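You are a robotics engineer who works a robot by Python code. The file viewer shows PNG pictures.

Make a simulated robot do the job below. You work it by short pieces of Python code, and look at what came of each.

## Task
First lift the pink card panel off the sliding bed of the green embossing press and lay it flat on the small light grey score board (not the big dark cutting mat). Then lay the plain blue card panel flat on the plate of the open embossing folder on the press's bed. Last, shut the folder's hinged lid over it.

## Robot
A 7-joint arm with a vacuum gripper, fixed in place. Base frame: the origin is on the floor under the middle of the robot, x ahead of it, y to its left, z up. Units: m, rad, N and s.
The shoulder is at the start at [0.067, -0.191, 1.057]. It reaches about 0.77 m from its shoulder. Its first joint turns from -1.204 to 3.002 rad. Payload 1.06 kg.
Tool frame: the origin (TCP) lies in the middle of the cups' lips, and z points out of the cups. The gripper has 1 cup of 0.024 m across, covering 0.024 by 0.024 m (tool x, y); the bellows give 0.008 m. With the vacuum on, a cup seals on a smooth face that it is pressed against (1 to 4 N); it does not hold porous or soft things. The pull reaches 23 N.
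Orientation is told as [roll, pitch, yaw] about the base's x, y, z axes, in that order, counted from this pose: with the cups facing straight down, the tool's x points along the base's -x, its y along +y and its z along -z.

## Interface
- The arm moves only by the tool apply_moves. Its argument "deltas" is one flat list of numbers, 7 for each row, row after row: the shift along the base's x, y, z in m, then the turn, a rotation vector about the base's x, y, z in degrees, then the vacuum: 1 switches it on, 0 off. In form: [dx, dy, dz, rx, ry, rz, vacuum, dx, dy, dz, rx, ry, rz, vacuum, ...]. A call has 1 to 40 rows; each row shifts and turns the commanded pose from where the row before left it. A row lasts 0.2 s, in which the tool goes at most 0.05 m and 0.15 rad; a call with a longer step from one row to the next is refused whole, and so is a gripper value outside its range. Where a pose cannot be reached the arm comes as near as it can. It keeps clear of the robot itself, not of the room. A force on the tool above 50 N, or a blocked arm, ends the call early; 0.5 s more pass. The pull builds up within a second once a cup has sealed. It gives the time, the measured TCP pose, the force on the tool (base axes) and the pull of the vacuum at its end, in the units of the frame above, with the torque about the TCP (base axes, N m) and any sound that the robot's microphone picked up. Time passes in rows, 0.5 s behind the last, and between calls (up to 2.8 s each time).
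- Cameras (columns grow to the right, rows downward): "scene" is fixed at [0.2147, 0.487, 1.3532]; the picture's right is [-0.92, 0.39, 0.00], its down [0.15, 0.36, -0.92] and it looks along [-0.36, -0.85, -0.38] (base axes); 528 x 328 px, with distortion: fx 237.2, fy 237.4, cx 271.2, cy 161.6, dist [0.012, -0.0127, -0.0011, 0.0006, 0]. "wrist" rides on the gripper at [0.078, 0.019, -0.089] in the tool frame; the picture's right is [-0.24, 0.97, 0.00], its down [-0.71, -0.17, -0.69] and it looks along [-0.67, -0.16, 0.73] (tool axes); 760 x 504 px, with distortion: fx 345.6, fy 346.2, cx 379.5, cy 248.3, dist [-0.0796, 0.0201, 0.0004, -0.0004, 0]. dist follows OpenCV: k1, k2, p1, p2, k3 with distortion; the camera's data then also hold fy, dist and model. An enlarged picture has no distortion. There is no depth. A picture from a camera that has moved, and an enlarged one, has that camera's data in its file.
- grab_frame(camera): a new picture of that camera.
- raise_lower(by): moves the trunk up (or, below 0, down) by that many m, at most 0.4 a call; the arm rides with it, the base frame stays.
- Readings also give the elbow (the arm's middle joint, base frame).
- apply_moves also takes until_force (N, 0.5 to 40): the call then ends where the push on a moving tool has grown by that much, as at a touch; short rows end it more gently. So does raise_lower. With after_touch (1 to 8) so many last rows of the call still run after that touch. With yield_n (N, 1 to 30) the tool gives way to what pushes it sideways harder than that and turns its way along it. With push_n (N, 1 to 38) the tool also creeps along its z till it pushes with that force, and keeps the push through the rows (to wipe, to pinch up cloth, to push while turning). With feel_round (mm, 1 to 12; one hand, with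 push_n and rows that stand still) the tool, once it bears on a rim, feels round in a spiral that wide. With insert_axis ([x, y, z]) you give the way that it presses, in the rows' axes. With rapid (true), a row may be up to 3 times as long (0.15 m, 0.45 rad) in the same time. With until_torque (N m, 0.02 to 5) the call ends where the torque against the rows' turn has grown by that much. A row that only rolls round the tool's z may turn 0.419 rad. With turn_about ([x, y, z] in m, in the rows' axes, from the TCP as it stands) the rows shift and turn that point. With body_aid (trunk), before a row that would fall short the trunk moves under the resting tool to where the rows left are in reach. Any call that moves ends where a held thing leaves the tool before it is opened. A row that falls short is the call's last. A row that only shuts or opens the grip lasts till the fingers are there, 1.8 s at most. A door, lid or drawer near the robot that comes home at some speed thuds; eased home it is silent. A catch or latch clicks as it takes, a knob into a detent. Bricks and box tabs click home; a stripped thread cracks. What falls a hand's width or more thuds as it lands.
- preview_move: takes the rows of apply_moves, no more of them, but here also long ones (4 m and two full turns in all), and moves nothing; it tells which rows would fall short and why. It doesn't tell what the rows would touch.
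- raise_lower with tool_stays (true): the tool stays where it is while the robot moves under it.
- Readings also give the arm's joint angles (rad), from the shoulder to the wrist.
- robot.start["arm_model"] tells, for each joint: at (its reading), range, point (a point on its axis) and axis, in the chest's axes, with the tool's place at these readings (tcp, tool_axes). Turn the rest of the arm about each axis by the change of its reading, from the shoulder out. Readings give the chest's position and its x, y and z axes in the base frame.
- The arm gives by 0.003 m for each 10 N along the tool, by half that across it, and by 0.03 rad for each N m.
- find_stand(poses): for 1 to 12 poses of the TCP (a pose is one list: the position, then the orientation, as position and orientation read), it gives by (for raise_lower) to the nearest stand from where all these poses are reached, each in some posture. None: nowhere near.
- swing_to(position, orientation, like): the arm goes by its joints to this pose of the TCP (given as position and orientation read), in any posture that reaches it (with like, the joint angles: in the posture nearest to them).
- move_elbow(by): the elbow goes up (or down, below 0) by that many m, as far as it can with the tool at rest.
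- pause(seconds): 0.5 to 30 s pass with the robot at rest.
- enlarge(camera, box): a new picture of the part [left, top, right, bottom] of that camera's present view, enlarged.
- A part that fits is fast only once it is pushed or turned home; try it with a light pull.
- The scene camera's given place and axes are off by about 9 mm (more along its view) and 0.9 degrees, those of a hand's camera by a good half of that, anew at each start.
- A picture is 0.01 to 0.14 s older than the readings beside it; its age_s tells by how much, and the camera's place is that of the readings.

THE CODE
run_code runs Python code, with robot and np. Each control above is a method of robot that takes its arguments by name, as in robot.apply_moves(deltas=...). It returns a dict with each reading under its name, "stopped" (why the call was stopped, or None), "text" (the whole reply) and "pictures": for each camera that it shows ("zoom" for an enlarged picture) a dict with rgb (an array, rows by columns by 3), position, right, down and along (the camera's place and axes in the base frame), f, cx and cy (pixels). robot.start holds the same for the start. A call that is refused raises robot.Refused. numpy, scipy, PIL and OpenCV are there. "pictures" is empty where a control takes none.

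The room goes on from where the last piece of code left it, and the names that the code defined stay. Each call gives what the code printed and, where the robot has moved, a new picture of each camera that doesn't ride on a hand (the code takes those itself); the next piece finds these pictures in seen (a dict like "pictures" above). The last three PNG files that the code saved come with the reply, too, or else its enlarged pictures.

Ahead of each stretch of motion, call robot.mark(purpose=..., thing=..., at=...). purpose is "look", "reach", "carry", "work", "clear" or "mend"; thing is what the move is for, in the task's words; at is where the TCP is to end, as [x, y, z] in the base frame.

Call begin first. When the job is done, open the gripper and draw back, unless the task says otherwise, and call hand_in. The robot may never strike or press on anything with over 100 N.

Request:
begin()

```text
The code runs in /workdir/runs/start0.
t: 0.0
position: [0.2483, -0.184, 1.2006]
orientation: [0.0, 0.0, 0.0]
force: [-0.9, 0.0, 0.8]
torque: [0.05, 0.0, -0.01]
pull: 0.1
joint angles: [0.496, 2.328, 0.787, 1.852, -0.583, 1.866, -2.367]
elbow: [0.0904, -0.3982, 1.2762]
trunk travel left (down, up): [-0.352, 0.14]
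chest position: [0.0496, -0.0003, 1.0658]
chest axes: [[0.8701, -0.0002, -0.4928], [0.0002, 1.0, 0.0], [0.4928, -0.0001, 0.8701]]
at 0 s; pictures: scene
```

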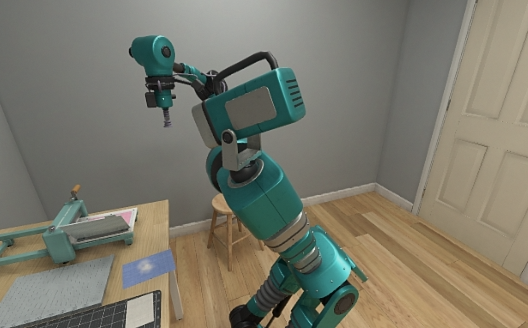

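```python
from PIL import Image
import cv2
print({k:v for k,v in robot.start.items() if k not in('pictures',)})
def save(p,n,s=1):
    im=Image.fromarray(p['rgb'] if isinstance(p,dict) else p)
    if s!=1: im=im.resize((int(im.width*s),int(im.height*s)),Image.LANCZOS)
    im.save(n)
w0=robot.grab_frame(camera='wrist')['pictures']['wrist']
save(w0,'w0.png',1.5)
print({k:v for k,v in w0.items() if k!='rgb'})
z0=robot.enlarge(camera='scene',box=[0,170,200,328])['pictures']['zoom']
save(z0,'z0.png')
print({k:v for k,v in z0.items() if k!='rgb'}, z0['rgb'].shape)
z1=robot.enlarge(camera='scene',box=[40,185,150,270])['pictures']['zoom']
save(z1,'z1.png')
```

```text
{'stopped': None, 'text': 't: 0.0\nposition: [0.2483, -0.184, 1.2006]\norientation: [0.0, 0.0, 0.0]\nforce: [-0.9, 0.0, 0.8]\ntorque: [0.05, 0.0, -0.01]\npull: 0.1\njoint angles: [0.496, 2.328, 0.787, 1.852, -0.583, 1.866, -2.367]\nelbow: [0.0904, -0.3982, 1.2762]\ntrunk travel left (down, up): [-0.352, 0.14]\nchest position: [0.0496, -0.0003, 1.0658]\nchest axes: [[0.8701, -0.0002, -0.4928], [0.0002, 1.0, 0.0], [0.4928, -0.0001, 0.8701]]', 't': 0.0, 'position': [0.2483, -0.184, 1.2006], 'orientation': [0.0, 0.0, 0.0], 'force': [-0.9, 0.0, 0.8], 'torque': [0.05, 0.0, -0.01], 'pull': 0.1, 'joint angles': [0.496, 2.328, 0.787, 1.852, -0.583, 1.866, -2.367], 'elbow': [0.0904, -0.3982, 1.2762], 'trunk travel left (down, up)': [-0.352, 0.14], 'chest position': [0.0496, -0.0003, 1.0658], 'chest axes': [[0.8701, -0.0002, -0.4928], [0.0002, 1.0, 0.0], [0.4928, -0.0001, 0.8701]], 'arm_model': {'at': [0.49498, 2.32775, 0.78802, 1.85145, -0.58346, 1.86576, -2.36667], 'range': [[-1.15192, 2.96706], [-0.40143, 2.56563], [-2.56563, 2.56563], [0.03491, 2.51327], [-2.86234, 2.86234], [-2.00713, 2.00713], [-3.00197, 3.00197]], 'point':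 [[0.02, -0.1244, 0.0], [0.02, -0.1914, 0.0], [-0.0095, -0.2572, 0.0547], [-0.0676, -0.3967, 0.2049], [-0.0334, -0.3533, 0.2805], [0.016, -0.1841, 0.3717], [0.0431, -0.1841, 0.3239]], 'axis': [[0.0, -1.0, 0.0], [-0.88, 0.0, -0.4749], [-0.3261, -0.7269, 0.6043], [-0.8674, 0.4843, 0.1145], [0.4515, 0.6692, 0.5902], [-0.6086, 0.7147, -0.3447], [0.4931, 0.0003, -0.87]], 'slides': [False, False, False, False, False, False, False], 'tcp': [0.1062, -0.1841, 0.2125], 'tool_axes': [[-0.87, 0.0003, -0.4931], [0.0001, 1.0, 0.0004], [0.4931, 0.0003, -0.87]]}}
{'position': array([ 0.169 , -0.1656,  1.2892]), 'right': array([2.352e-01, 9.719e-01, 9.000e-04]), 'down': array([ 0.7076, -0.1718,  0.6853]), 'along': array([ 0.6663, -0.1606, -0.7282]), 'f': 345.6, 'cx': 379.5, 'cy': 248.3, 'fy': 346.2, 'dist': array([-0.0796,  0.0201,  0.0004, -0.0004,  0.    ]), 'model': 'radial', 'age_s': 0.03}
{'position': array([0.2147, 0.487 , 1.3532]), 'right': array([-0.9226,  0.3858,  0.    ]), 'down': array([ 0.1485,  0.3551, -0.923 ]), 'along': array([-0.3561, -0.8515, -0.3849]), 'f': 478.3, 'cx': 565.9, 'cy': -17.0, 'age_s': 0.017} (328, 528, 3)
at 0 s; pictures: w0.png, z0.png, z1.png
```

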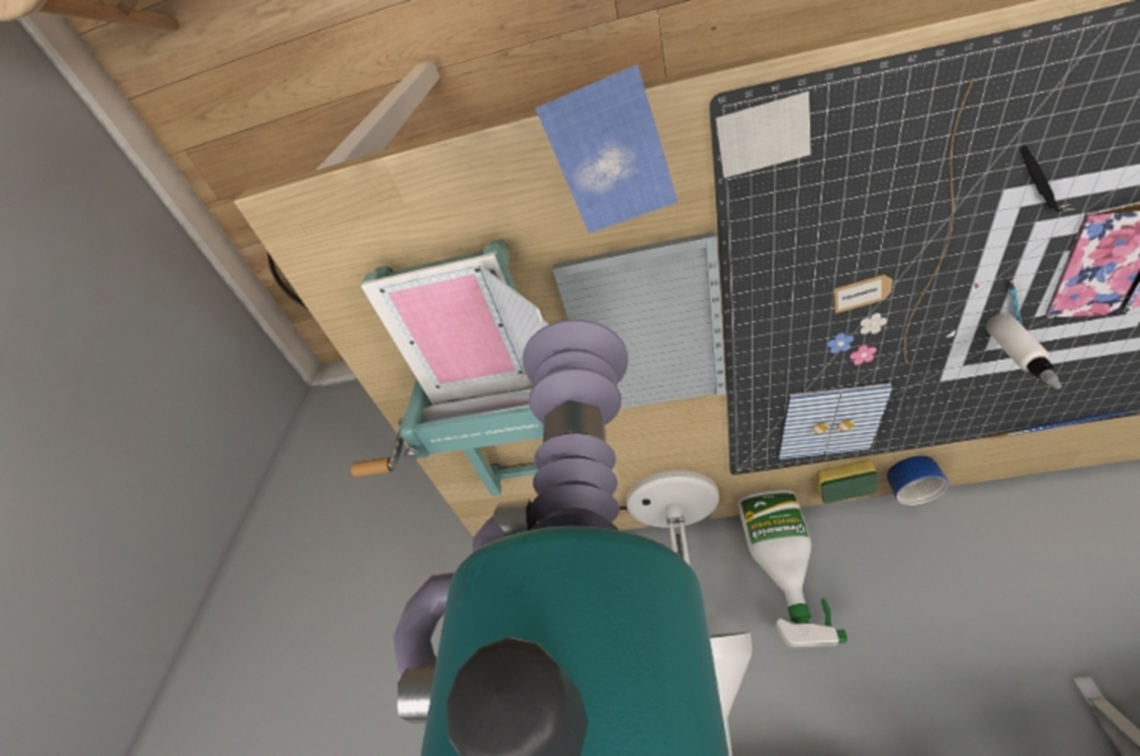

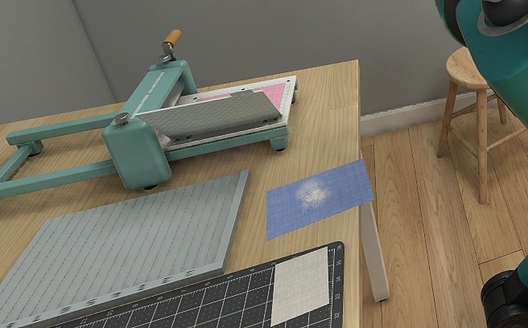

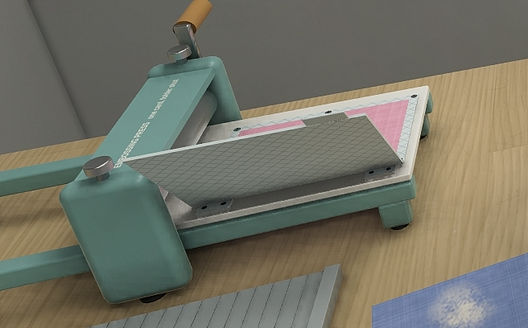

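```python
def Z(cam,box,n):
    z=robot.enlarge(camera=cam,box=box)['pictures']['zoom']; save(z,n); 
    print(n,{k:v for k,v in z.items() if k in('f','cx','cy')}, z['rgb'].shape)
    return z
za=Z('wrist',[225,150,405,310],'za.png')
zb=Z('wrist',[335,35,495,165],'zb.png')
zc=Z('wrist',[345,140,515,290],'zc.png')
```

```text
za.png {'f': 1070.2, 'cx': 584.4, 'cy': 310.5} (505, 760, 3)
zb.png {'f': 1267.3, 'cx': 243.9, 'cy': 811.1} (505, 760, 3)
zc.png {'f': 1143.4, 'cx': 208.7, 'cy': 365.1} (505, 760, 3)
at 0 s; pictures: za.png, zb.png, zc.png
```

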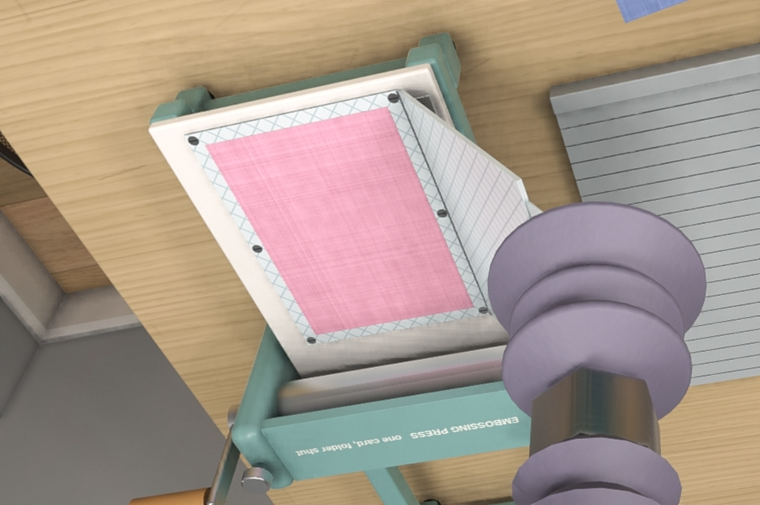

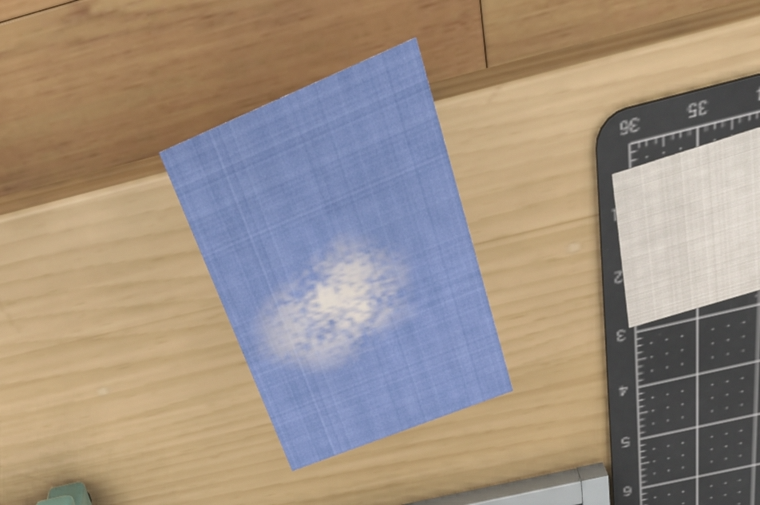

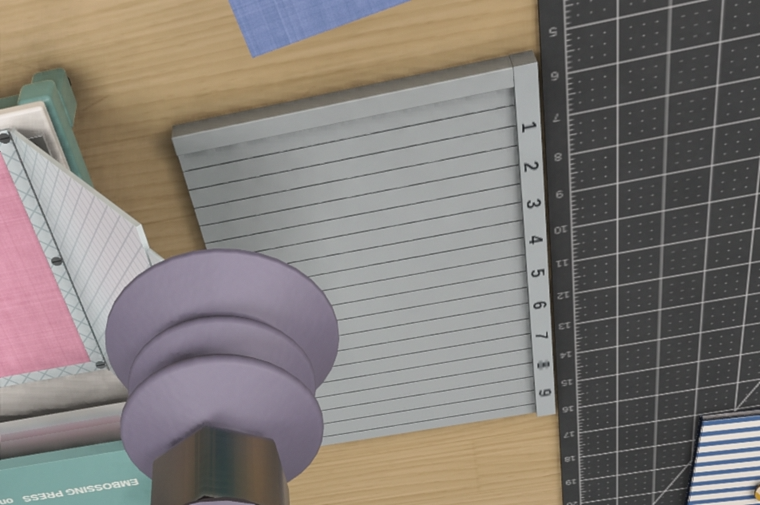

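```python
sa=Z('scene',[110,240,190,295],'sa.png'); save(sa,'sa.png',2)
sb=Z('scene',[85,195,145,250],'sb.png'); save(sb,'sb.png',2)
sc=Z('scene',[45,200,125,255],'sc.png'); save(sc,'sc.png',2)
```

```text
sa.png {'f': 1408.9, 'cx': 984.2, 'cy': -465.2} (328, 528, 3)
sb.png {'f': 1413.3, 'cx': 1194.5, 'cy': -199.0} (328, 528, 3)
sc.png {'f': 1402.4, 'cx': 1367.2, 'cy': -227.3} (328, 528, 3)
at 0 s; pictures: sa.png, sb.png, sc.png
```

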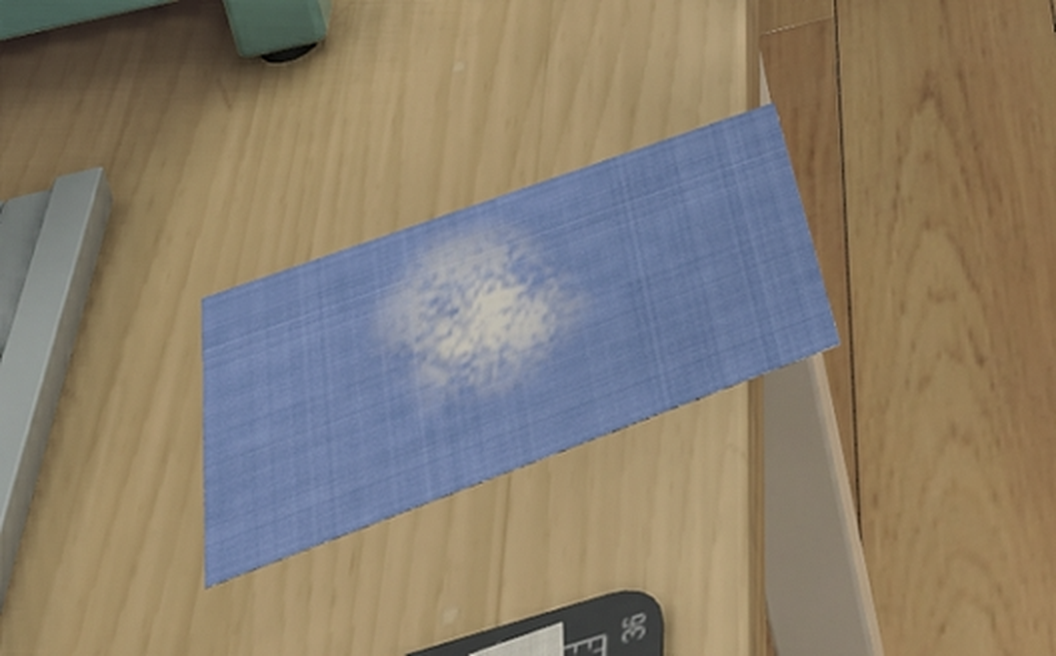

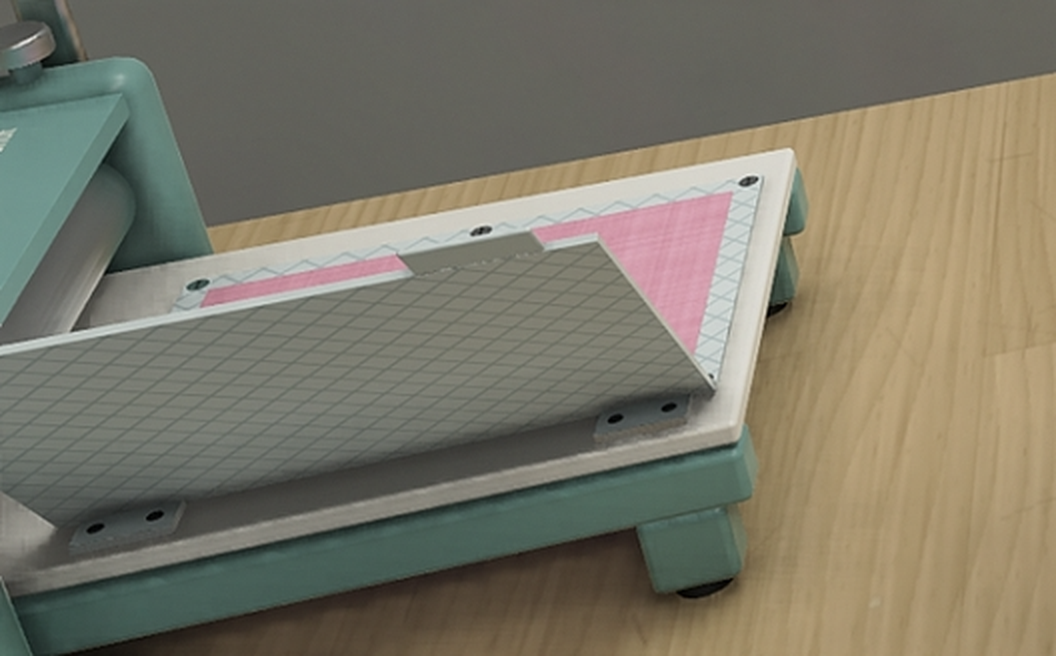

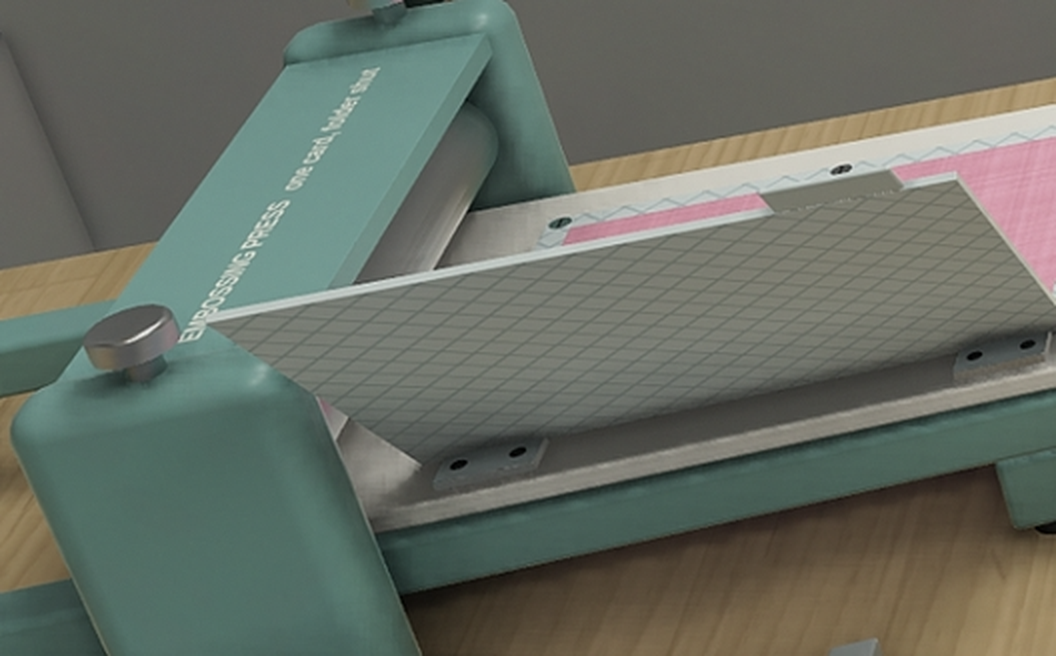

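```python
np.set_printoptions(precision=4,suppress=True)
def ray(p,u,v,s=1):
    if s!=1: u=(u+.5)/s-.5; v=(v+.5)/s-.5
    if 'dist' in p and p['dist'] is not None:
        K=np.array([[p['f'],0,p['cx']],[0,p.get('fy',p['f']),p['cy']],[0,0,1]])
        x,y=cv2.undistortPoints(np.array([[[u,v]]],float),K,np.array(p['dist']))[0,0]
    else:
        x=(u-p['cx'])/p['f']; y=(v-p['cy'])/p['f']
    d=np.array(p['along'])+x*np.array(p['right'])+y*np.array(p['down'])
    return np.array(p['position']),d/np.linalg.norm(d)
def tri(*rs):
    A=np.zeros((3,3));b=np.zeros(3)
    for o,d in rs:
        M=np.eye(3)-np.outer(d,d);A+=M;b+=M@o
    x=np.linalg.solve(A,b)
    return x,[round(float(np.linalg.norm(np.cross(x-o,d))),4) for o,d in rs]
def onz(r,z):
    o,d=r; return o+d*(z-o[2])/d[2]
def proj(p,X):
    X=np.atleast_2d(X)-np.array(p['position'])
    R=np.array([p['right'],p['down'],p['along']]); c=X@R.T
    K=np.array([[p['f'],0,p['cx']],[0,p.get('fy',p['f']),p['cy']],[0,0,1]])
    d=np.array(p['dist'],float) if p.get('dist') is not None else np.zeros(5)
    return cv2.projectPoints(c,np.zeros(3),np.zeros(3),K,d)[0][:,0]
pairs={
'blue near right':(ray(zb,160,153),ray(sa,773,103,2)),
'blue near left':(ray(zb,416,38),ray(sa,838,346,2)),
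'blue far left':(ray(zb,512,390),ray(sa,206,588,2)),
'blue far right':(ray(zb,293,470),ray(sa,202,299,2)),
'screw near right':(ray(za,193,141),ray(sb,748,181,2)),
'screw mid right':(ray(za,257,248.5),ray(sb,481,231,2)),
'screw far right':(ray(za,311.5,340),ray(sb,198,285,2)),
'pink near right':(ray(za,207,144),ray(sb,731,191,2)),
'bed near right':(ray(za,149,127),ray(sb,792,149,2)),
'lid top near':(ray(za,521,180),ray(sb,598,236,2)),
'lid bottom near':(ray(za,399,91),ray(sb,715,390,2)),
'board near right':(ray(zc,173,127),ray(sa,102,168,2)),
}
for k,v in pairs.items(): print(k,*tri(*v))
```

```text
blue near right [ 0.2956 -0.2292  0.7711] [0.0086, 0.0086]
blue near left [ 0.2817 -0.1303  0.7697] [0.0079, 0.0079]
blue far left [ 0.4203 -0.1099  0.7734] [0.0074, 0.0074]
blue far right [ 0.4336 -0.2075  0.775 ] [0.0077, 0.0077]
screw near right [ 0.4129 -0.4264  0.8359] [0.0086, 0.0086]
screw mid right [ 0.485  -0.4251  0.8376] [0.0077, 0.0077]
screw far right [ 0.5573 -0.4242  0.8386] [0.007, 0.007]
pink near right [ 0.4164 -0.4203  0.8367] [0.008, 0.008]
bed near right [ 0.4021 -0.4456  0.8332] [0.0081, 0.0081]
lid top near [ 0.4108 -0.251   0.9288] [0.0078, 0.0078]
lid bottom near [ 0.4119 -0.3174  0.832 ] [0.0087, 0.0087]
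board near right [ 0.4582 -0.254   0.7869] [0.0051, 0.0051]
at 0 s; pictures: none, as the robot has not moved
```

```python
from scipy.spatial.transform import Rotation as Rot
zt=Z('wrist',[335,200,435,300],'zt.png')
P0=np.array(robot.start['position'])
a=np.linspace(0,2*np.pi,60)
im=zt['rgb'].copy()
for u,v in proj(zt,P0+0.012*np.c_[np.cos(a),np.sin(a),0*a]): cv2.circle(im,(int(u),int(v)),1,(255,0,0),-1)
save(im,'zt.png')
for n,uv in dict(a=(207,144),b=(387,107),c=(474,306),d=(316,334)).items(): print('pink',n,onz(ray(za,*uv),0.832))
for n,uv in dict(a=(173,127),b=(534,52),c=(555,414),d=(325,444),e=(514,88),f=(179,156)).items(): print('board',n,onz(ray(zc,*uv),0.78))
print(robot.preview_move(deltas=[0.237,-0.19,-0.22,0,0,0,0, 0,0,-0.15,0,0,0,0, 0,0,0.15,0,0,0,0, 0.08,0.22,0,0,0,0,0, 0,0,-0.21,0,0,0,0, -0.24,-0.02,0,0,0,0,0])['text'])
print(robot.find_stand(poses=[[0.485,-0.373,0.83,0,0,0],[0.57,-0.15,0.775,0,0,0],[0.33,-0.17,0.765,0,0,0],[0.47,-0.25,0.91,-1.57,0,0],[0.47,-0.31,0.92,-1.57,0,0],[0.47,-0.38,0.9,-0.8,0,0]])['text'])
```

```text
zt.png {'f': 1739.6, 'cx': 351.9, 'cy': 243.5} (505, 760, 3)
pink a [ 0.4281 -0.4265  0.832 ]
pink b [ 0.429  -0.3292  0.832 ]
pink c [ 0.5686 -0.3283  0.832 ]
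pink d [ 0.5682 -0.4272  0.832 ]
board a [ 0.4681 -0.2563  0.78  ]
board b [ 0.469 -0.075  0.78 ]
board c [ 0.7286 -0.0735  0.78  ]
board d [ 0.7218 -0.2206  0.78  ]
board e [ 0.4866 -0.0856  0.78  ]
board f [ 0.4857 -0.2577  0.78  ]
would fall short: row 4, 5 (row 4: joint 2 at its end (1 is at the shoulder); short by 0.027 m and 0.0 rad; another posture of the arm reaches the last pose; with body_aid the robot looks for a place from which the rows are in reach)
by: -0.2
at 0 s; pictures: scene, zt.png
```

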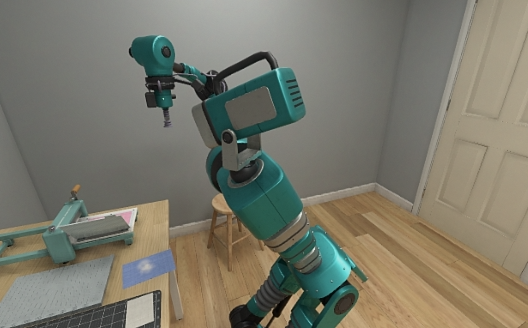

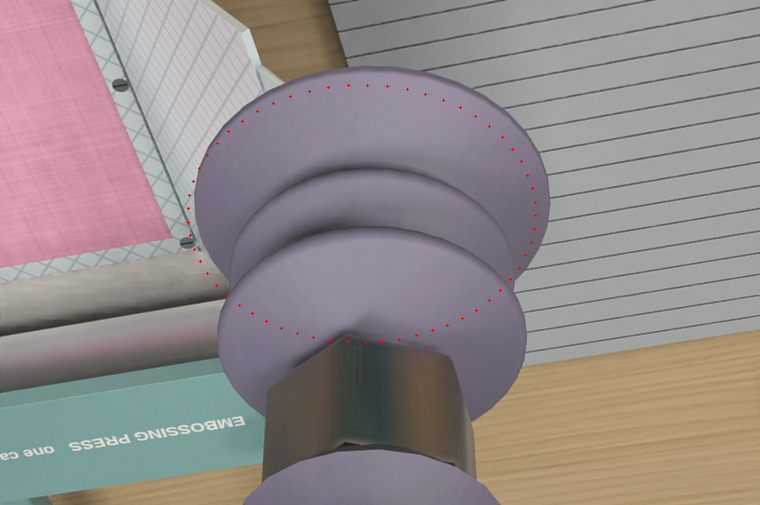

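```python
def pv(pts,start=None,R0=None):
    p=np.array(start if start is not None else cur['position']); d=[]
    for q in pts:
        r=list(q[3:6]) if len(q)>3 else [0,0,0]
        d+=list(np.array(q[:3])-p)+r+[0]; p=np.array(q[:3])
    return robot.preview_move(deltas=[float(x) for x in d])['text']
cur=robot.start
print(pv([[.49,-.377,.95],[.49,-.377,.83],[.49,-.377,.97],[.56,-.17,.97],[.56,-.17,.775]]))
print(pv([[.49,-.377,.95],[.49,-.377,.83],[.49,-.377,.97],[.49,-.17,.97],[.56,-.17,.85],[.56,-.17,.775]]))
print(pv([[.56,-.17,.85],[.56,-.17,.775]]))
print(pv([[.33,-.17,.85],[.33,-.17,.765]]))
for poses in ([[0.485,-0.373,0.83,0,0,0],[0.57,-0.15,0.775,0,0,0],[0.33,-0.17,0.765,0,0,0],[.56,-.17,.97,0,0,0]],
 [[0.47,-0.25,0.91,-1.57,0,0]],[[0.47,-0.31,0.92,-1.57,0,0]],[[0.47,-0.38,0.9,-0.8,0,0]],[[0.47,-0.31,0.92,-1.2,0,0]],[[0.47,-0.25,0.91,-2.1,0,0]]):
    print(poses,robot.find_stand(poses=poses)['text'])
am=robot.start['arm_model']
def fk(q,st=None):
    st=st or cur
    T=np.eye(4); pts=[]
    for i in range(7):
        p=np.array(am['point'][i]);a=np.array(am['axis'][i]);a=a/np.linalg.norm(a)
        pts.append(T[:3,:3]@p+T[:3,3])
        R=Rot.from_rotvec(a*(q[i]-am['at'][i])).as_matrix()
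        M=np.eye(4);M[:3,:3]=R;M[:3,3]=p-R@p;T=T@M
    C=np.array(st['chest axes']).T;c=np.array(st['chest position'])
    tcp=T[:3,:3]@np.array(am['tcp'])+T[:3,3]
    return C@tcp+c, C@T[:3,:3]@np.array(am['tool_axes']).T, np.array(pts)@C.T+c
print(fk(cur['joint angles']))
```

```text
would fall short: row 4, 5 (row 4: joint 2 at its end (1 is at the shoulder); short by 0.007 m and 0.0 rad; another posture of the arm reaches the last pose; with body_aid the robot looks for a place from which the rows are in reach)
would fall short: row 6 (row 6: joint 1, 2 at its end (1 is at the shoulder); short by 0.025 m and 0.0 rad; another posture of the arm reaches the last pose; with body_aid the robot looks for a place from which the rows are in reach)
would fall short: row 2 (row 2: joint 1, 2 at its end (1 is at the shoulder); short by 0.023 m and 0.0 rad; another posture of the arm reaches the last pose; with body_aid the robot looks for a place from which the rows are in reach)
every row is in reach
[[0.485, -0.373, 0.83, 0, 0, 0], [0.57, -0.15, 0.775, 0, 0, 0], [0.33, -0.17, 0.765, 0, 0, 0], [0.56, -0.17, 0.97, 0, 0, 0]] by: -0.1
[[0.47, -0.25, 0.91, -1.57, 0, 0]] by: 0.0
[[0.47, -0.31, 0.92, -1.57, 0, 0]] by: 0.0
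[[0.47, -0.38, 0.9, -0.8, 0, 0]] by: 0.0
[[0.47, -0.31, 0.92, -1.2, 0, 0]] by: 0.0
[[0.47, -0.25, 0.91, -2.1, 0, 0]] by: 0.0
(array([ 0.2465, -0.1845,  1.1983]), array([[-1.    ,  0.0004, -0.0002],
       [ 0.0005,  1.    , -0.0002],
       [ 0.0002, -0.0002, -1.    ]]), array([[ 0.067 , -0.1247,  1.0559],
       [ 0.067 , -0.1917,  1.0559],
       [ 0.0682, -0.2575,  1.1181],
       [ 0.0915, -0.397 ,  1.2775],
       [ 0.1585, -0.3536,  1.3264],
       [ 0.2465, -0.1844,  1.3813],
       [ 0.2465, -0.1844,  1.3263]]))
at 0 s; pictures: scene
```

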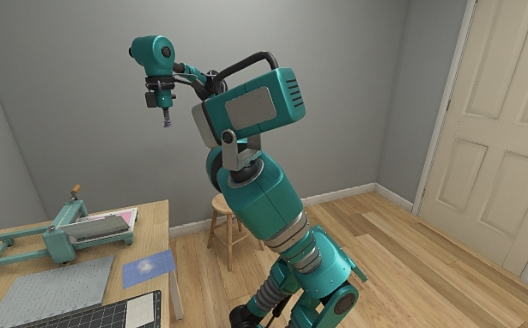

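```python
from scipy.optimize import least_squares
RT0=np.diag([-1.,1,-1])
def Rtool(o): return Rot.from_euler('xyz',o).as_matrix()@RT0
rng=np.array(am['range'])
def ik(p,o,q0,st=None,w=0.002):
    R=Rtool(o)
    def f(q):
        x,Rq,_=fk(q,st)
        return np.r_[x-p,0.2*Rot.from_matrix(Rq@R.T).as_rotvec(),w*(q-q0)]
    r=least_squares(f,np.clip(q0,rng[:,0]+.02,rng[:,1]-.02),bounds=(rng[:,0],rng[:,1]))
    return r.x,np.linalg.norm(r.fun[:6])
seq=[([.49,-.377,.97],[0,0,0]),([.49,-.377,.83],[0,0,0]),([.49,-.377,.98],[0,0,0]),([.52,-.17,.98],[0,0,0]),([.59,-.17,.775],[0,0,0]),([.33,-.17,.765],[0,0,0]),([.46,-.377,.98],[0,0,0]),([.49,-.25,.93],[-.6,0,0]),([.49,-.317,.95],[0,0,0]),([.49,-.42,.89],[1.05,0,0])]
for q in (np.array(cur['joint angles']),np.array([2.2,0.8,-1.5,1.4,0,1.3,-1.5])):
    print()
    for p,o in seq:
        q,e=ik(np.array(p),o,q); print(p,o,q.round(2),round(e,4),fk(q)[2][3])
for x in (.52,.56,.60,.64,.68,.72,.76): print(x,robot.find_stand(poses=[[x,-.17,.775,0,0,0]])['text'])
print(pv([[.59,-.17,.775]]));print(pv([[.64,-.17,.775]]));print(pv([[.70,-.17,.775]]))
```

```text
[0.49, -0.377, 0.97] [0, 0, 0] [-0.59  2.06  1.19  1.25 -1.38  1.67 -3.  ] 0.0007 [ 0.2199 -0.4452  1.1205]
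[0.49, -0.377, 0.83] [0, 0, 0] [-0.86  2.04  1.12  1.29 -1.41  1.33 -2.99] 0.0 [ 0.2263 -0.4487  1.0747]
[0.49, -0.377, 0.98] [0, 0, 0] [-0.67  2.06  1.35  1.23 -1.44  1.74 -3.  ] 0.0002 [ 0.2231 -0.4453  1.1118]
[0.52, -0.17, 0.98] [0, 0, 0] [-0.74  2.48  1.4   1.28 -1.34  1.66 -2.53] 0.0 [ 0.3114 -0.3543  1.1309]
[0.59, -0.17, 0.775] [0, 0, 0] [-1.15  2.57  1.39  1.03 -1.51  1.26 -2.69] 0.0231 [ 0.3335 -0.3324  1.0251]
[0.33, -0.17, 0.765] [0, 0, 0] [-1.15  2.16  1.29  2.11 -1.81  1.3  -1.97] 0.0 [ 0.2555 -0.4275  1.0298]
[0.46, -0.377, 0.98] [0, 0, 0] [-0.77  1.96  1.53  1.38 -1.51  1.81 -2.94] 0.0 [ 0.2015 -0.4604  1.0946]
[0.49, -0.25, 0.93] [-0.6, 0, 0] [-0.81  2.46  1.37  1.5  -1.82  1.95 -2.43] 0.0 [ 0.3121 -0.3612  1.1106]
[0.49, -0.317, 0.95] [0, 0, 0] [-0.87  2.1   1.55  1.38 -1.5   1.73 -2.8 ] 0.0 [ 0.2411 -0.4375  1.0883]
[0.49, -0.42, 0.89] [1.05, 0, 0] [-1.15  1.87  1.52  1.08 -0.71  1.52 -3.  ] 0.1026 [ 0.1812 -0.4721  1.0435]

[0.49, -0.377, 0.97] [0, 0, 0] [ 2.5   1.09 -1.88  1.25 -1.41  1.69 -3.  ] 0.0001 [ 0.2211 -0.4459  1.1146]
[0.49, -0.377, 0.83] [0, 0, 0] [ 2.24  1.11 -1.95  1.29 -1.44  1.35 -2.99] 0.0 [ 0.2253 -0.4497  1.0691]
[0.49, -0.377, 0.98] [0, 0, 0] [ 2.46  1.08 -1.78  1.23 -1.45  1.75 -3.  ] 0.0001 [ 0.2233 -0.4453  1.1109]
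[0.52, -0.17, 0.98] [0, 0, 0] [ 2.4   0.66 -1.73  1.28 -1.35  1.67 -2.53] 0.0 [ 0.3117 -0.3545  1.1296]
[0.59, -0.17, 0.775] [0, 0, 0] [ 2.    0.45 -1.81  0.83 -1.44  1.31 -2.77] 0.0 [ 0.3494 -0.2969  1.025 ]
[0.33, -0.17, 0.765] [0, 0, 0] [ 2.01  0.98 -1.87  2.11 -1.8   1.29 -1.97] 0.0001 [ 0.2566 -0.4268  1.0327]
[0.46, -0.377, 0.98] [0, 0, 0] [ 2.39  1.18 -1.64  1.38 -1.5   1.81 -2.94] 0.0 [ 0.2011 -0.4604  1.0962]
[0.49, -0.25, 0.93] [-0.6, 0, 0] [ 2.34  0.68 -1.79  1.5  -1.81  1.94 -2.43] 0.0 [ 0.3119 -0.3606  1.1133]
[0.49, -0.317, 0.95] [0, 0, 0] [ 2.29  1.04 -1.62  1.38 -1.5   1.72 -2.8 ] 0.0 [ 0.2408 -0.4375  1.0903]
[0.49, -0.42, 0.89] [1.05, 0, 0] [ 1.17  0.85  0.09  0.93 -1.5   2.01 -3.  ] 0.0665 [ 0.2107 -0.4194  0.9169]
0.52 by: 0.0
0.56 by: -0.1
0.6 by: -0.2
0.64 by: -0.2
0.68 by: None
0.72 by: None
0.76 by: None
would fall short: row 1 (row 1: joint 1, 2 at its end (1 is at the shoulder); short by 0.044 m and 0.0 rad; another posture of the arm reaches the last pose; with body_aid the robot looks for a place from which the rows are in reach)
would fall short: row 1 (row 1: joint 2 at its end (1 is at the shoulder); short by 0.108 m and 0.0 rad; another posture of the arm reaches the last pose; with body_aid the robot looks for a place from which the rows are in reach)
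would fall short: row 1 (row 1: joint 2 at its end (1 is at the shoulder); short by 0.182 m and 0.0 rad; the last pose is in reach with the trunk moved by -0.25 m; with body_aid the robot looks for a place from which the rows are in reach)
at 0 s; pictures: scene
```

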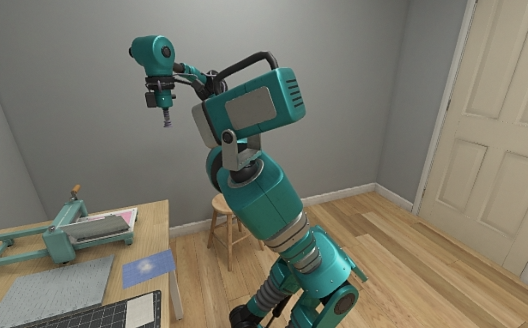

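```python
s0=seen['scene']
def ony(r,y):
    o,d=r; return o+d*(y-o[1])/d[1]
for n,uv in dict(chest=(222,195),belly=(255,235),head=(195,110),head2=(208,147),sh=(207,165)).items(): print(n,ony(ray(s0,*uv),0.0))
zz=Z('scene',[110,20,230,140],'zz.png'); save(zz,'zz.png',2)
zy=Z('scene',[135,70,195,135],'zy.png'); save(zy,'zy.png',2)
```

```text
chest [0.1352 0.     1.0688]
belly [0.058  0.     0.9282]
head [0.172  0.     1.2677]
head2 [0.1551 0.     1.1894]
sh [0.1613 0.     1.1492]
zz.png {'f': 651.1, 'cx': 541.3, 'cy': 387.0} (328, 528, 3)
zy.png {'f': 1202.3, 'cx': 801.4, 'cy': 462.3} (328, 528, 3)
at 0 s; pictures: zz.png, zy.png
```

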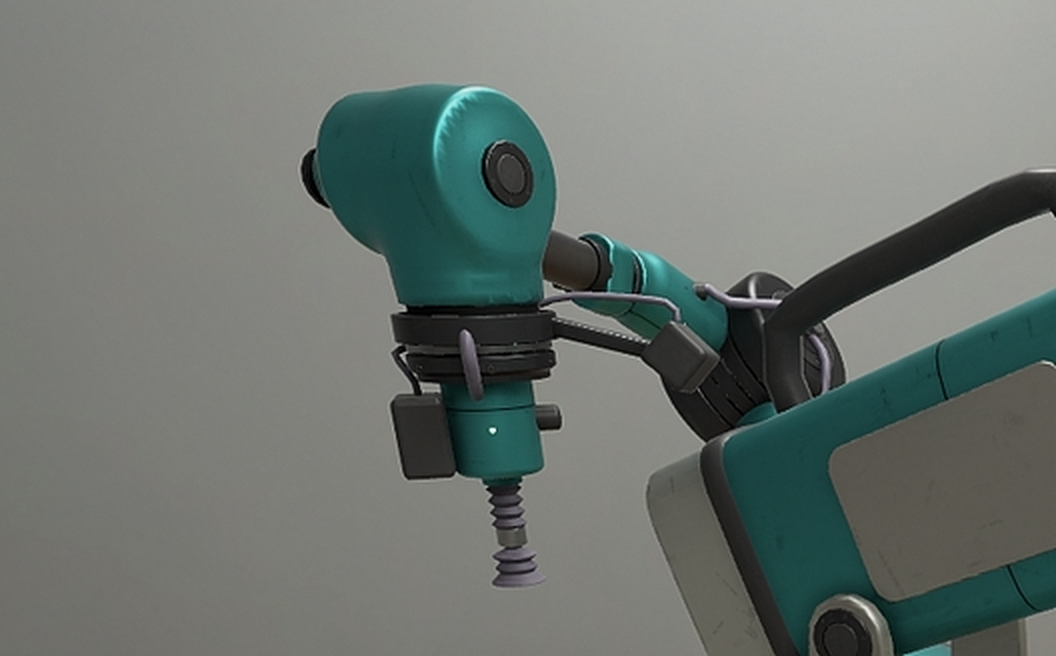

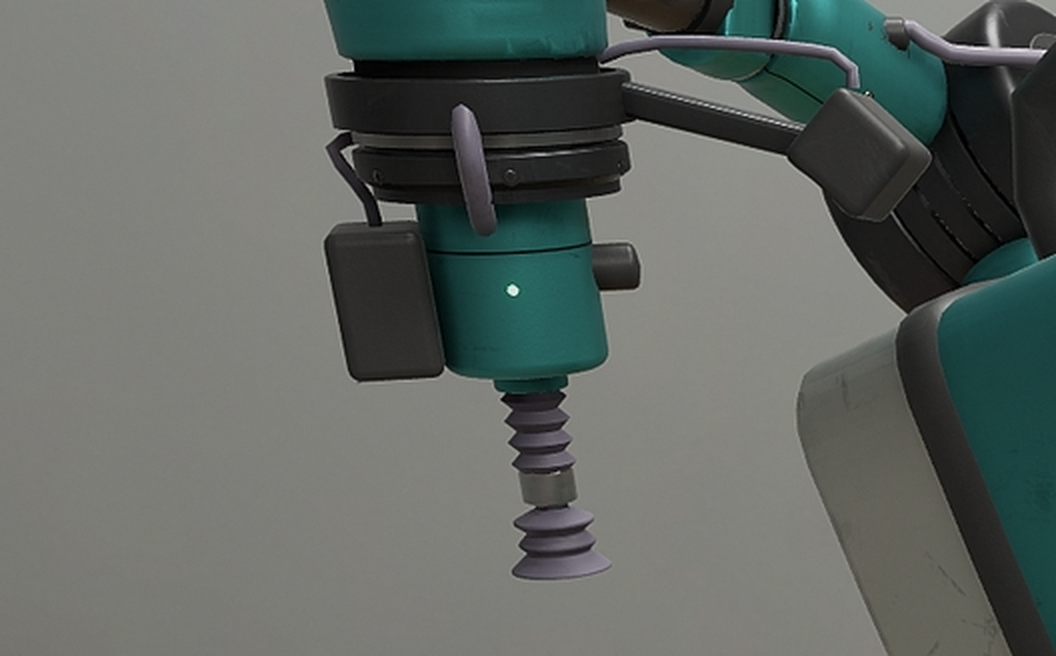

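```python
robot.mark(purpose='reach',thing='pink card panel',at=[0.485,-0.376,0.832])
cur=robot.raise_lower(by=-0.17)
print(cur['text'])
views=[dict(st=robot.start,w=w0,z=[za,zb,zc])]
w1=robot.grab_frame(camera='wrist')['pictures']['wrist']; save(w1,'w1.png',1.5)
st1=cur
print(pv([[.485,-.377,.95,0,0,-25],[.485,-.377,.83],[.485,-.377,.97],[.52,-.17,.97],[.59,-.17,.775],[.34,-.17,.80],[.34,-.17,.765],[.34,-.37,.9],[.46,-.377,.83]]))
```

```text
t: 2.6
position: [0.247, -0.1837, 1.0306]
orientation: [-0.002, 0.0, -0.002]
force: [-0.7, 0.3, 0.8]
torque: [-0.02, 0.0, 0.01]
pull: 0.1
joint angles: [0.607, 2.238, 0.974, 1.932, -0.574, 1.923, -2.204]
elbow: [0.1323, -0.4165, 1.0948]
trunk travel left (down, up): [-0.182, 0.31]
chest position: [0.0847, -0.0003, 0.9037]
chest axes: [[0.7713, 0.0, -0.6364], [0.0, 1.0, 0.0], [0.6364, 0.0, 0.7713]]
every row is in reach
at 3 s; pictures: scene, w1.png
```

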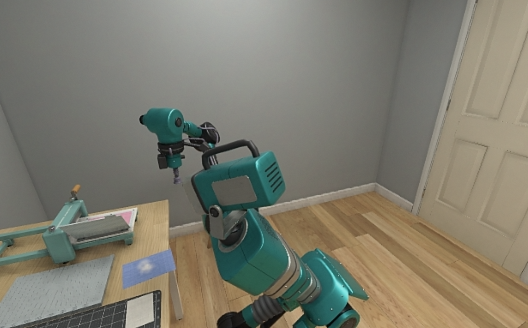

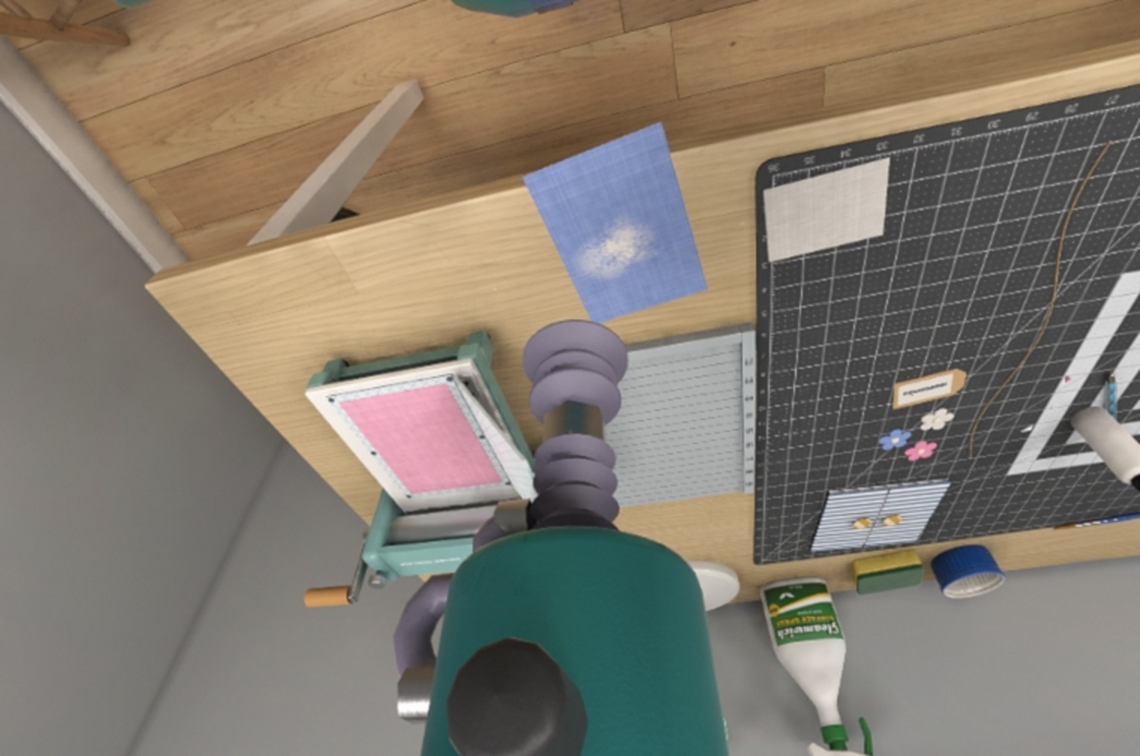

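```python
za1=Z('wrist',[195,210,375,350],'za1.png')
zb1=Z('wrist',[330,70,500,225],'zb1.png')
zc1=Z('wrist',[380,205,540,350],'zc1.png')
```

```text
za1.png {'f': 1215.8, 'cx': 721.3, 'cy': 137.5} (505, 760, 3)
zb1.png {'f': 1088.5, 'cx': 263.9, 'cy': 577.9} (505, 760, 3)
zc1.png {'f': 1178.8, 'cx': 98.7, 'cy': 150.2} (505, 760, 3)
at 3 s; pictures: za1.png, zb1.png, zc1.png
```

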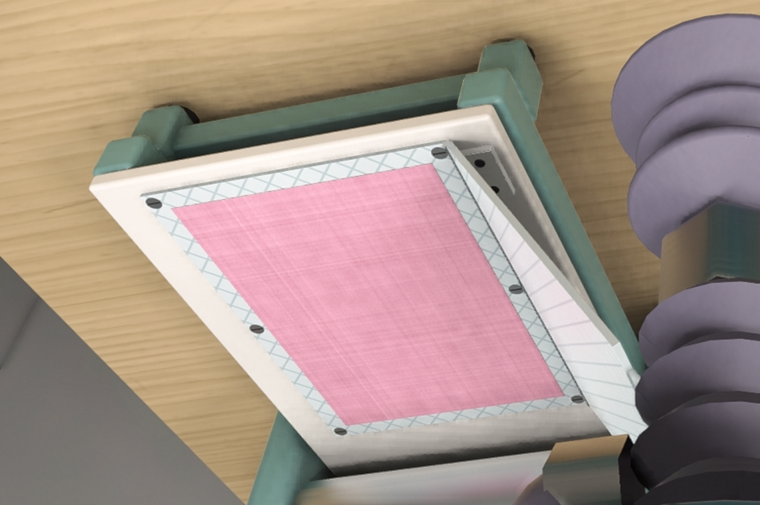

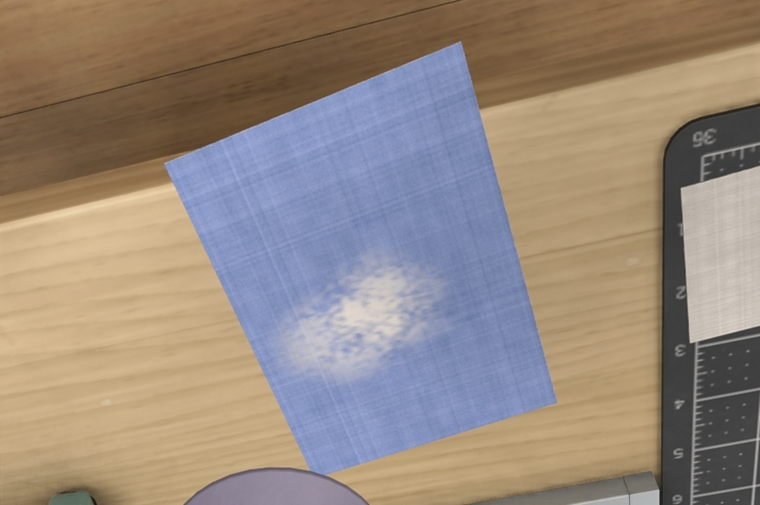

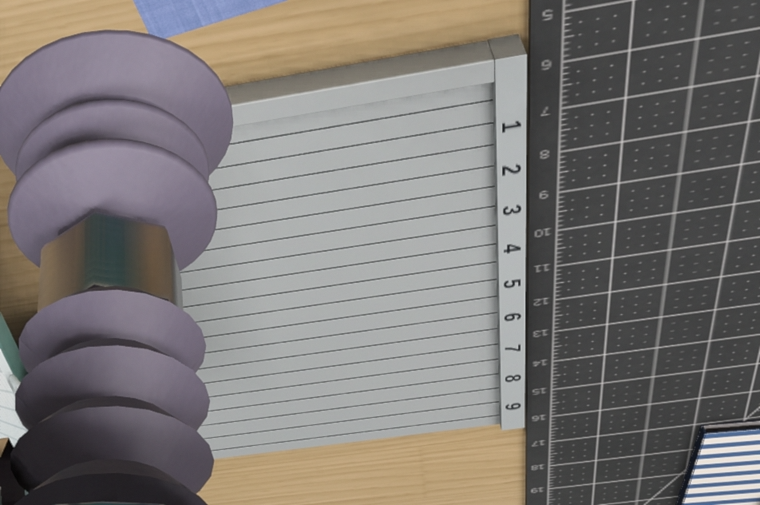

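```python
obs={
'bNR':[(zb,160,153,1),(sa,773,103,2),(zb1,164.5,163,1)],
'bNL':[(zb,416,38,1),(sa,838,346,2),(zb1,461,42,1)],
'bFL':[(zb,512,390,1),(sa,206,588,2),(zb1,556,403,1)],
'bFR':[(zb,293,470,1),(sa,202,299,2)],
'sNR':[(za,193,141,1),(sb,748,181,2),(za1,153.5,203,1)],
'sMR':[(za,257,248.5,1),(sb,481,231,2),(za1,256.5,329,1)],
'sFR':[(za,311.5,340,1),(sb,198,285,2),(za1,340.5,431.5,1)],
'sNL':[(za,393,98,1),(za1,439,153,1)],
'sML':[(za,442,213,1),(za1,516,289,1)],
'sFL':[(za,483,310,1),(za1,577,399,1)],
'pNR':[(za,207,144,1),(sb,731,191,2),(za1,172,208,1)],
'pNL':[(za,387,107,1),(za1,431,163,1)],
'pFL':[(za,474,306,1),(za1,565,395,1)],
'pFR':[(za,316,334,1),(za1,347,425,1)],
'lidTN':[(za,521,180,1),(sb,598,236,2),(za1,617,343,1)],
}
for k,v in obs.items():
    rs=[ray(*o) for o in v if o[0]['position'][1]<0.4]
    if len(rs)>1: print(k,*tri(*rs))
```

```text
bNR [ 0.3104 -0.2342  0.7467] [0.0008, 0.0008]
bNL [ 0.2964 -0.1299  0.7422] [0.0007, 0.0007]
bFL [ 0.4424 -0.1085  0.7463] [0.0009, 0.0009]
sNR [ 0.4401 -0.4496  0.8037] [0.0007, 0.0007]
sMR [ 0.5178 -0.449   0.8043] [0.0008, 0.0008]
sFR [ 0.5962 -0.4487  0.8043] [0.0009, 0.0009]
sNL [ 0.4392 -0.3342  0.8056] [0.0008, 0.0008]
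sML [ 0.5182 -0.3344  0.8047] [0.0008, 0.0008]
sFL [ 0.5967 -0.3345  0.8046] [0.001, 0.001]
pNR [ 0.4419 -0.4418  0.8064] [0.0009, 0.0009]
pNL [ 0.4443 -0.3397  0.8043] [0.0008, 0.0008]
pFL [ 0.5917 -0.3386  0.8052] [0.0008, 0.0008]
pFR [ 0.592  -0.4437  0.8042] [0.0008, 0.0008]
lidTN [ 0.437  -0.2602  0.9043] [0.0011, 0.0011]
at 3 s; pictures: none, as the robot has not moved
```

```python
from scipy.spatial.transform import Slerp
cmdP=np.array(cur['position']); cmdR=Rot.from_euler('xyz',cur['orientation'])
def chaikin(P,n=4):
    P=np.array(P,float)
    for _ in range(n):
        Q=[P[0]]
        for a,b in zip(P[:-1],P[1:]): Q+=[.75*a+.25*b,.25*a+.75*b]
        P=np.array(Q+[P[-1]])
    return P
def plan(way,ori=None,step=0.04,rstep=0.12):
    P=chaikin([cmdP]+list(way)); s=np.r_[0,np.cumsum(np.linalg.norm(np.diff(P,axis=0),axis=1))]
    R1=cmdR if ori is None else Rot.from_euler('xyz',ori,degrees=True)
    ang=(R1*cmdR.inv()).magnitude()
    for n in range(2,41):
        w=np.minimum(1,np.minimum(np.arange(n)+1,n-np.arange(n))/3.); w=w/w.sum()
        if w.max()*s[-1]<=step and w.max()*ang<=rstep: break
    t=np.clip(np.cumsum(w),0,1)
    pts=np.c_[[np.interp(t*s[-1],s,P[:,i]) for i in range(3)]].T
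    return pts,Slerp([0,1],Rot.concatenate([cmdR,R1]))(t)
def rows(pts,Rs,vac):
    d=[];p=cmdP;R=cmdR
    vac=np.broadcast_to(vac,len(pts))
    for i in range(len(pts)):
        d+=list(pts[i]-p)+list((Rs[i]*R.inv()).as_rotvec(degrees=True))+[vac[i]];p=pts[i];R=Rs[i]
    return [float(x) for x in d]
def run(pts,Rs,vac,**kw):
    global cmdP,cmdR,cur
    cur=robot.apply_moves(deltas=rows(pts,Rs,vac),**kw)
    cmdP=np.array(pts[-1]);cmdR=Rs[len(pts)-1]
    if cur['stopped'] or np.linalg.norm(cmdP-cur['position'])>0.004:
        cmdP=np.array(cur['position']);cmdR=Rot.from_euler('xyz',cur['orientation'])
    print(cur['text']); return cur
def go(way,ori=None,vac=0,step=0.04,**kw):
    return run(*plan(way,ori,step),vac,**kw)
pts,Rs=plan([[0.40,-0.36,1.0],[0.505,-0.388,0.94],[0.508,-0.388,0.88]],[0,0,-25])
print(pts)
t=robot.preview_move(deltas=rows(pts,Rs,0))['text'];print(t)
if t.startswith('every'):
    robot.mark(purpose='reach',thing='pink card panel',at=[0.512,-0.389,0.806])
    run(pts,Rs,0); st2=cur
    w2=robot.grab_frame(camera='wrist')['pictures']['wrist']; save(w2,'w2.png',1.5)
```

```text
[[ 0.255  -0.1929  1.029 ]
 [ 0.271  -0.2114  1.0258]
 [ 0.295  -0.2391  1.021 ]
 [ 0.3191 -0.2667  1.0162]
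 [ 0.3435 -0.294   1.011 ]
 [ 0.3691 -0.3198  1.0043]
 [ 0.3962 -0.3432  0.9955]
 [ 0.4253 -0.3627  0.9838]
 [ 0.4562 -0.375   0.9679]
 [ 0.4855 -0.3827  0.9468]
 [ 0.5055 -0.3878  0.9168]
 [ 0.5074 -0.388   0.8923]
 [ 0.508  -0.388   0.88  ]]
every row is in reach
t: 5.7
position: [0.5099, -0.3888, 0.8792]
orientation: [0.0, 0.003, -0.432]
force: [1.0, 0.2, 1.0]
torque: [-0.02, 0.01, 0.03]
pull: 0.1
joint angles: [0.08, 2.224, 0.545, 1.185, -1.025, 1.616, -2.716]
elbow: [0.231, -0.4208, 1.0352]
joints allow a turn about the tool's z of: [5.934, -0.349]
trunk travel left (down, up): [-0.182, 0.31]
chest position: [0.0845, -0.0007, 0.9014]
chest axes: [[0.7706, 0.0, -0.6373], [0.0, 1.0, 0.0], [0.6373, 0.0, 0.7706]]
at 6 s; pictures: scene, w2.png
```

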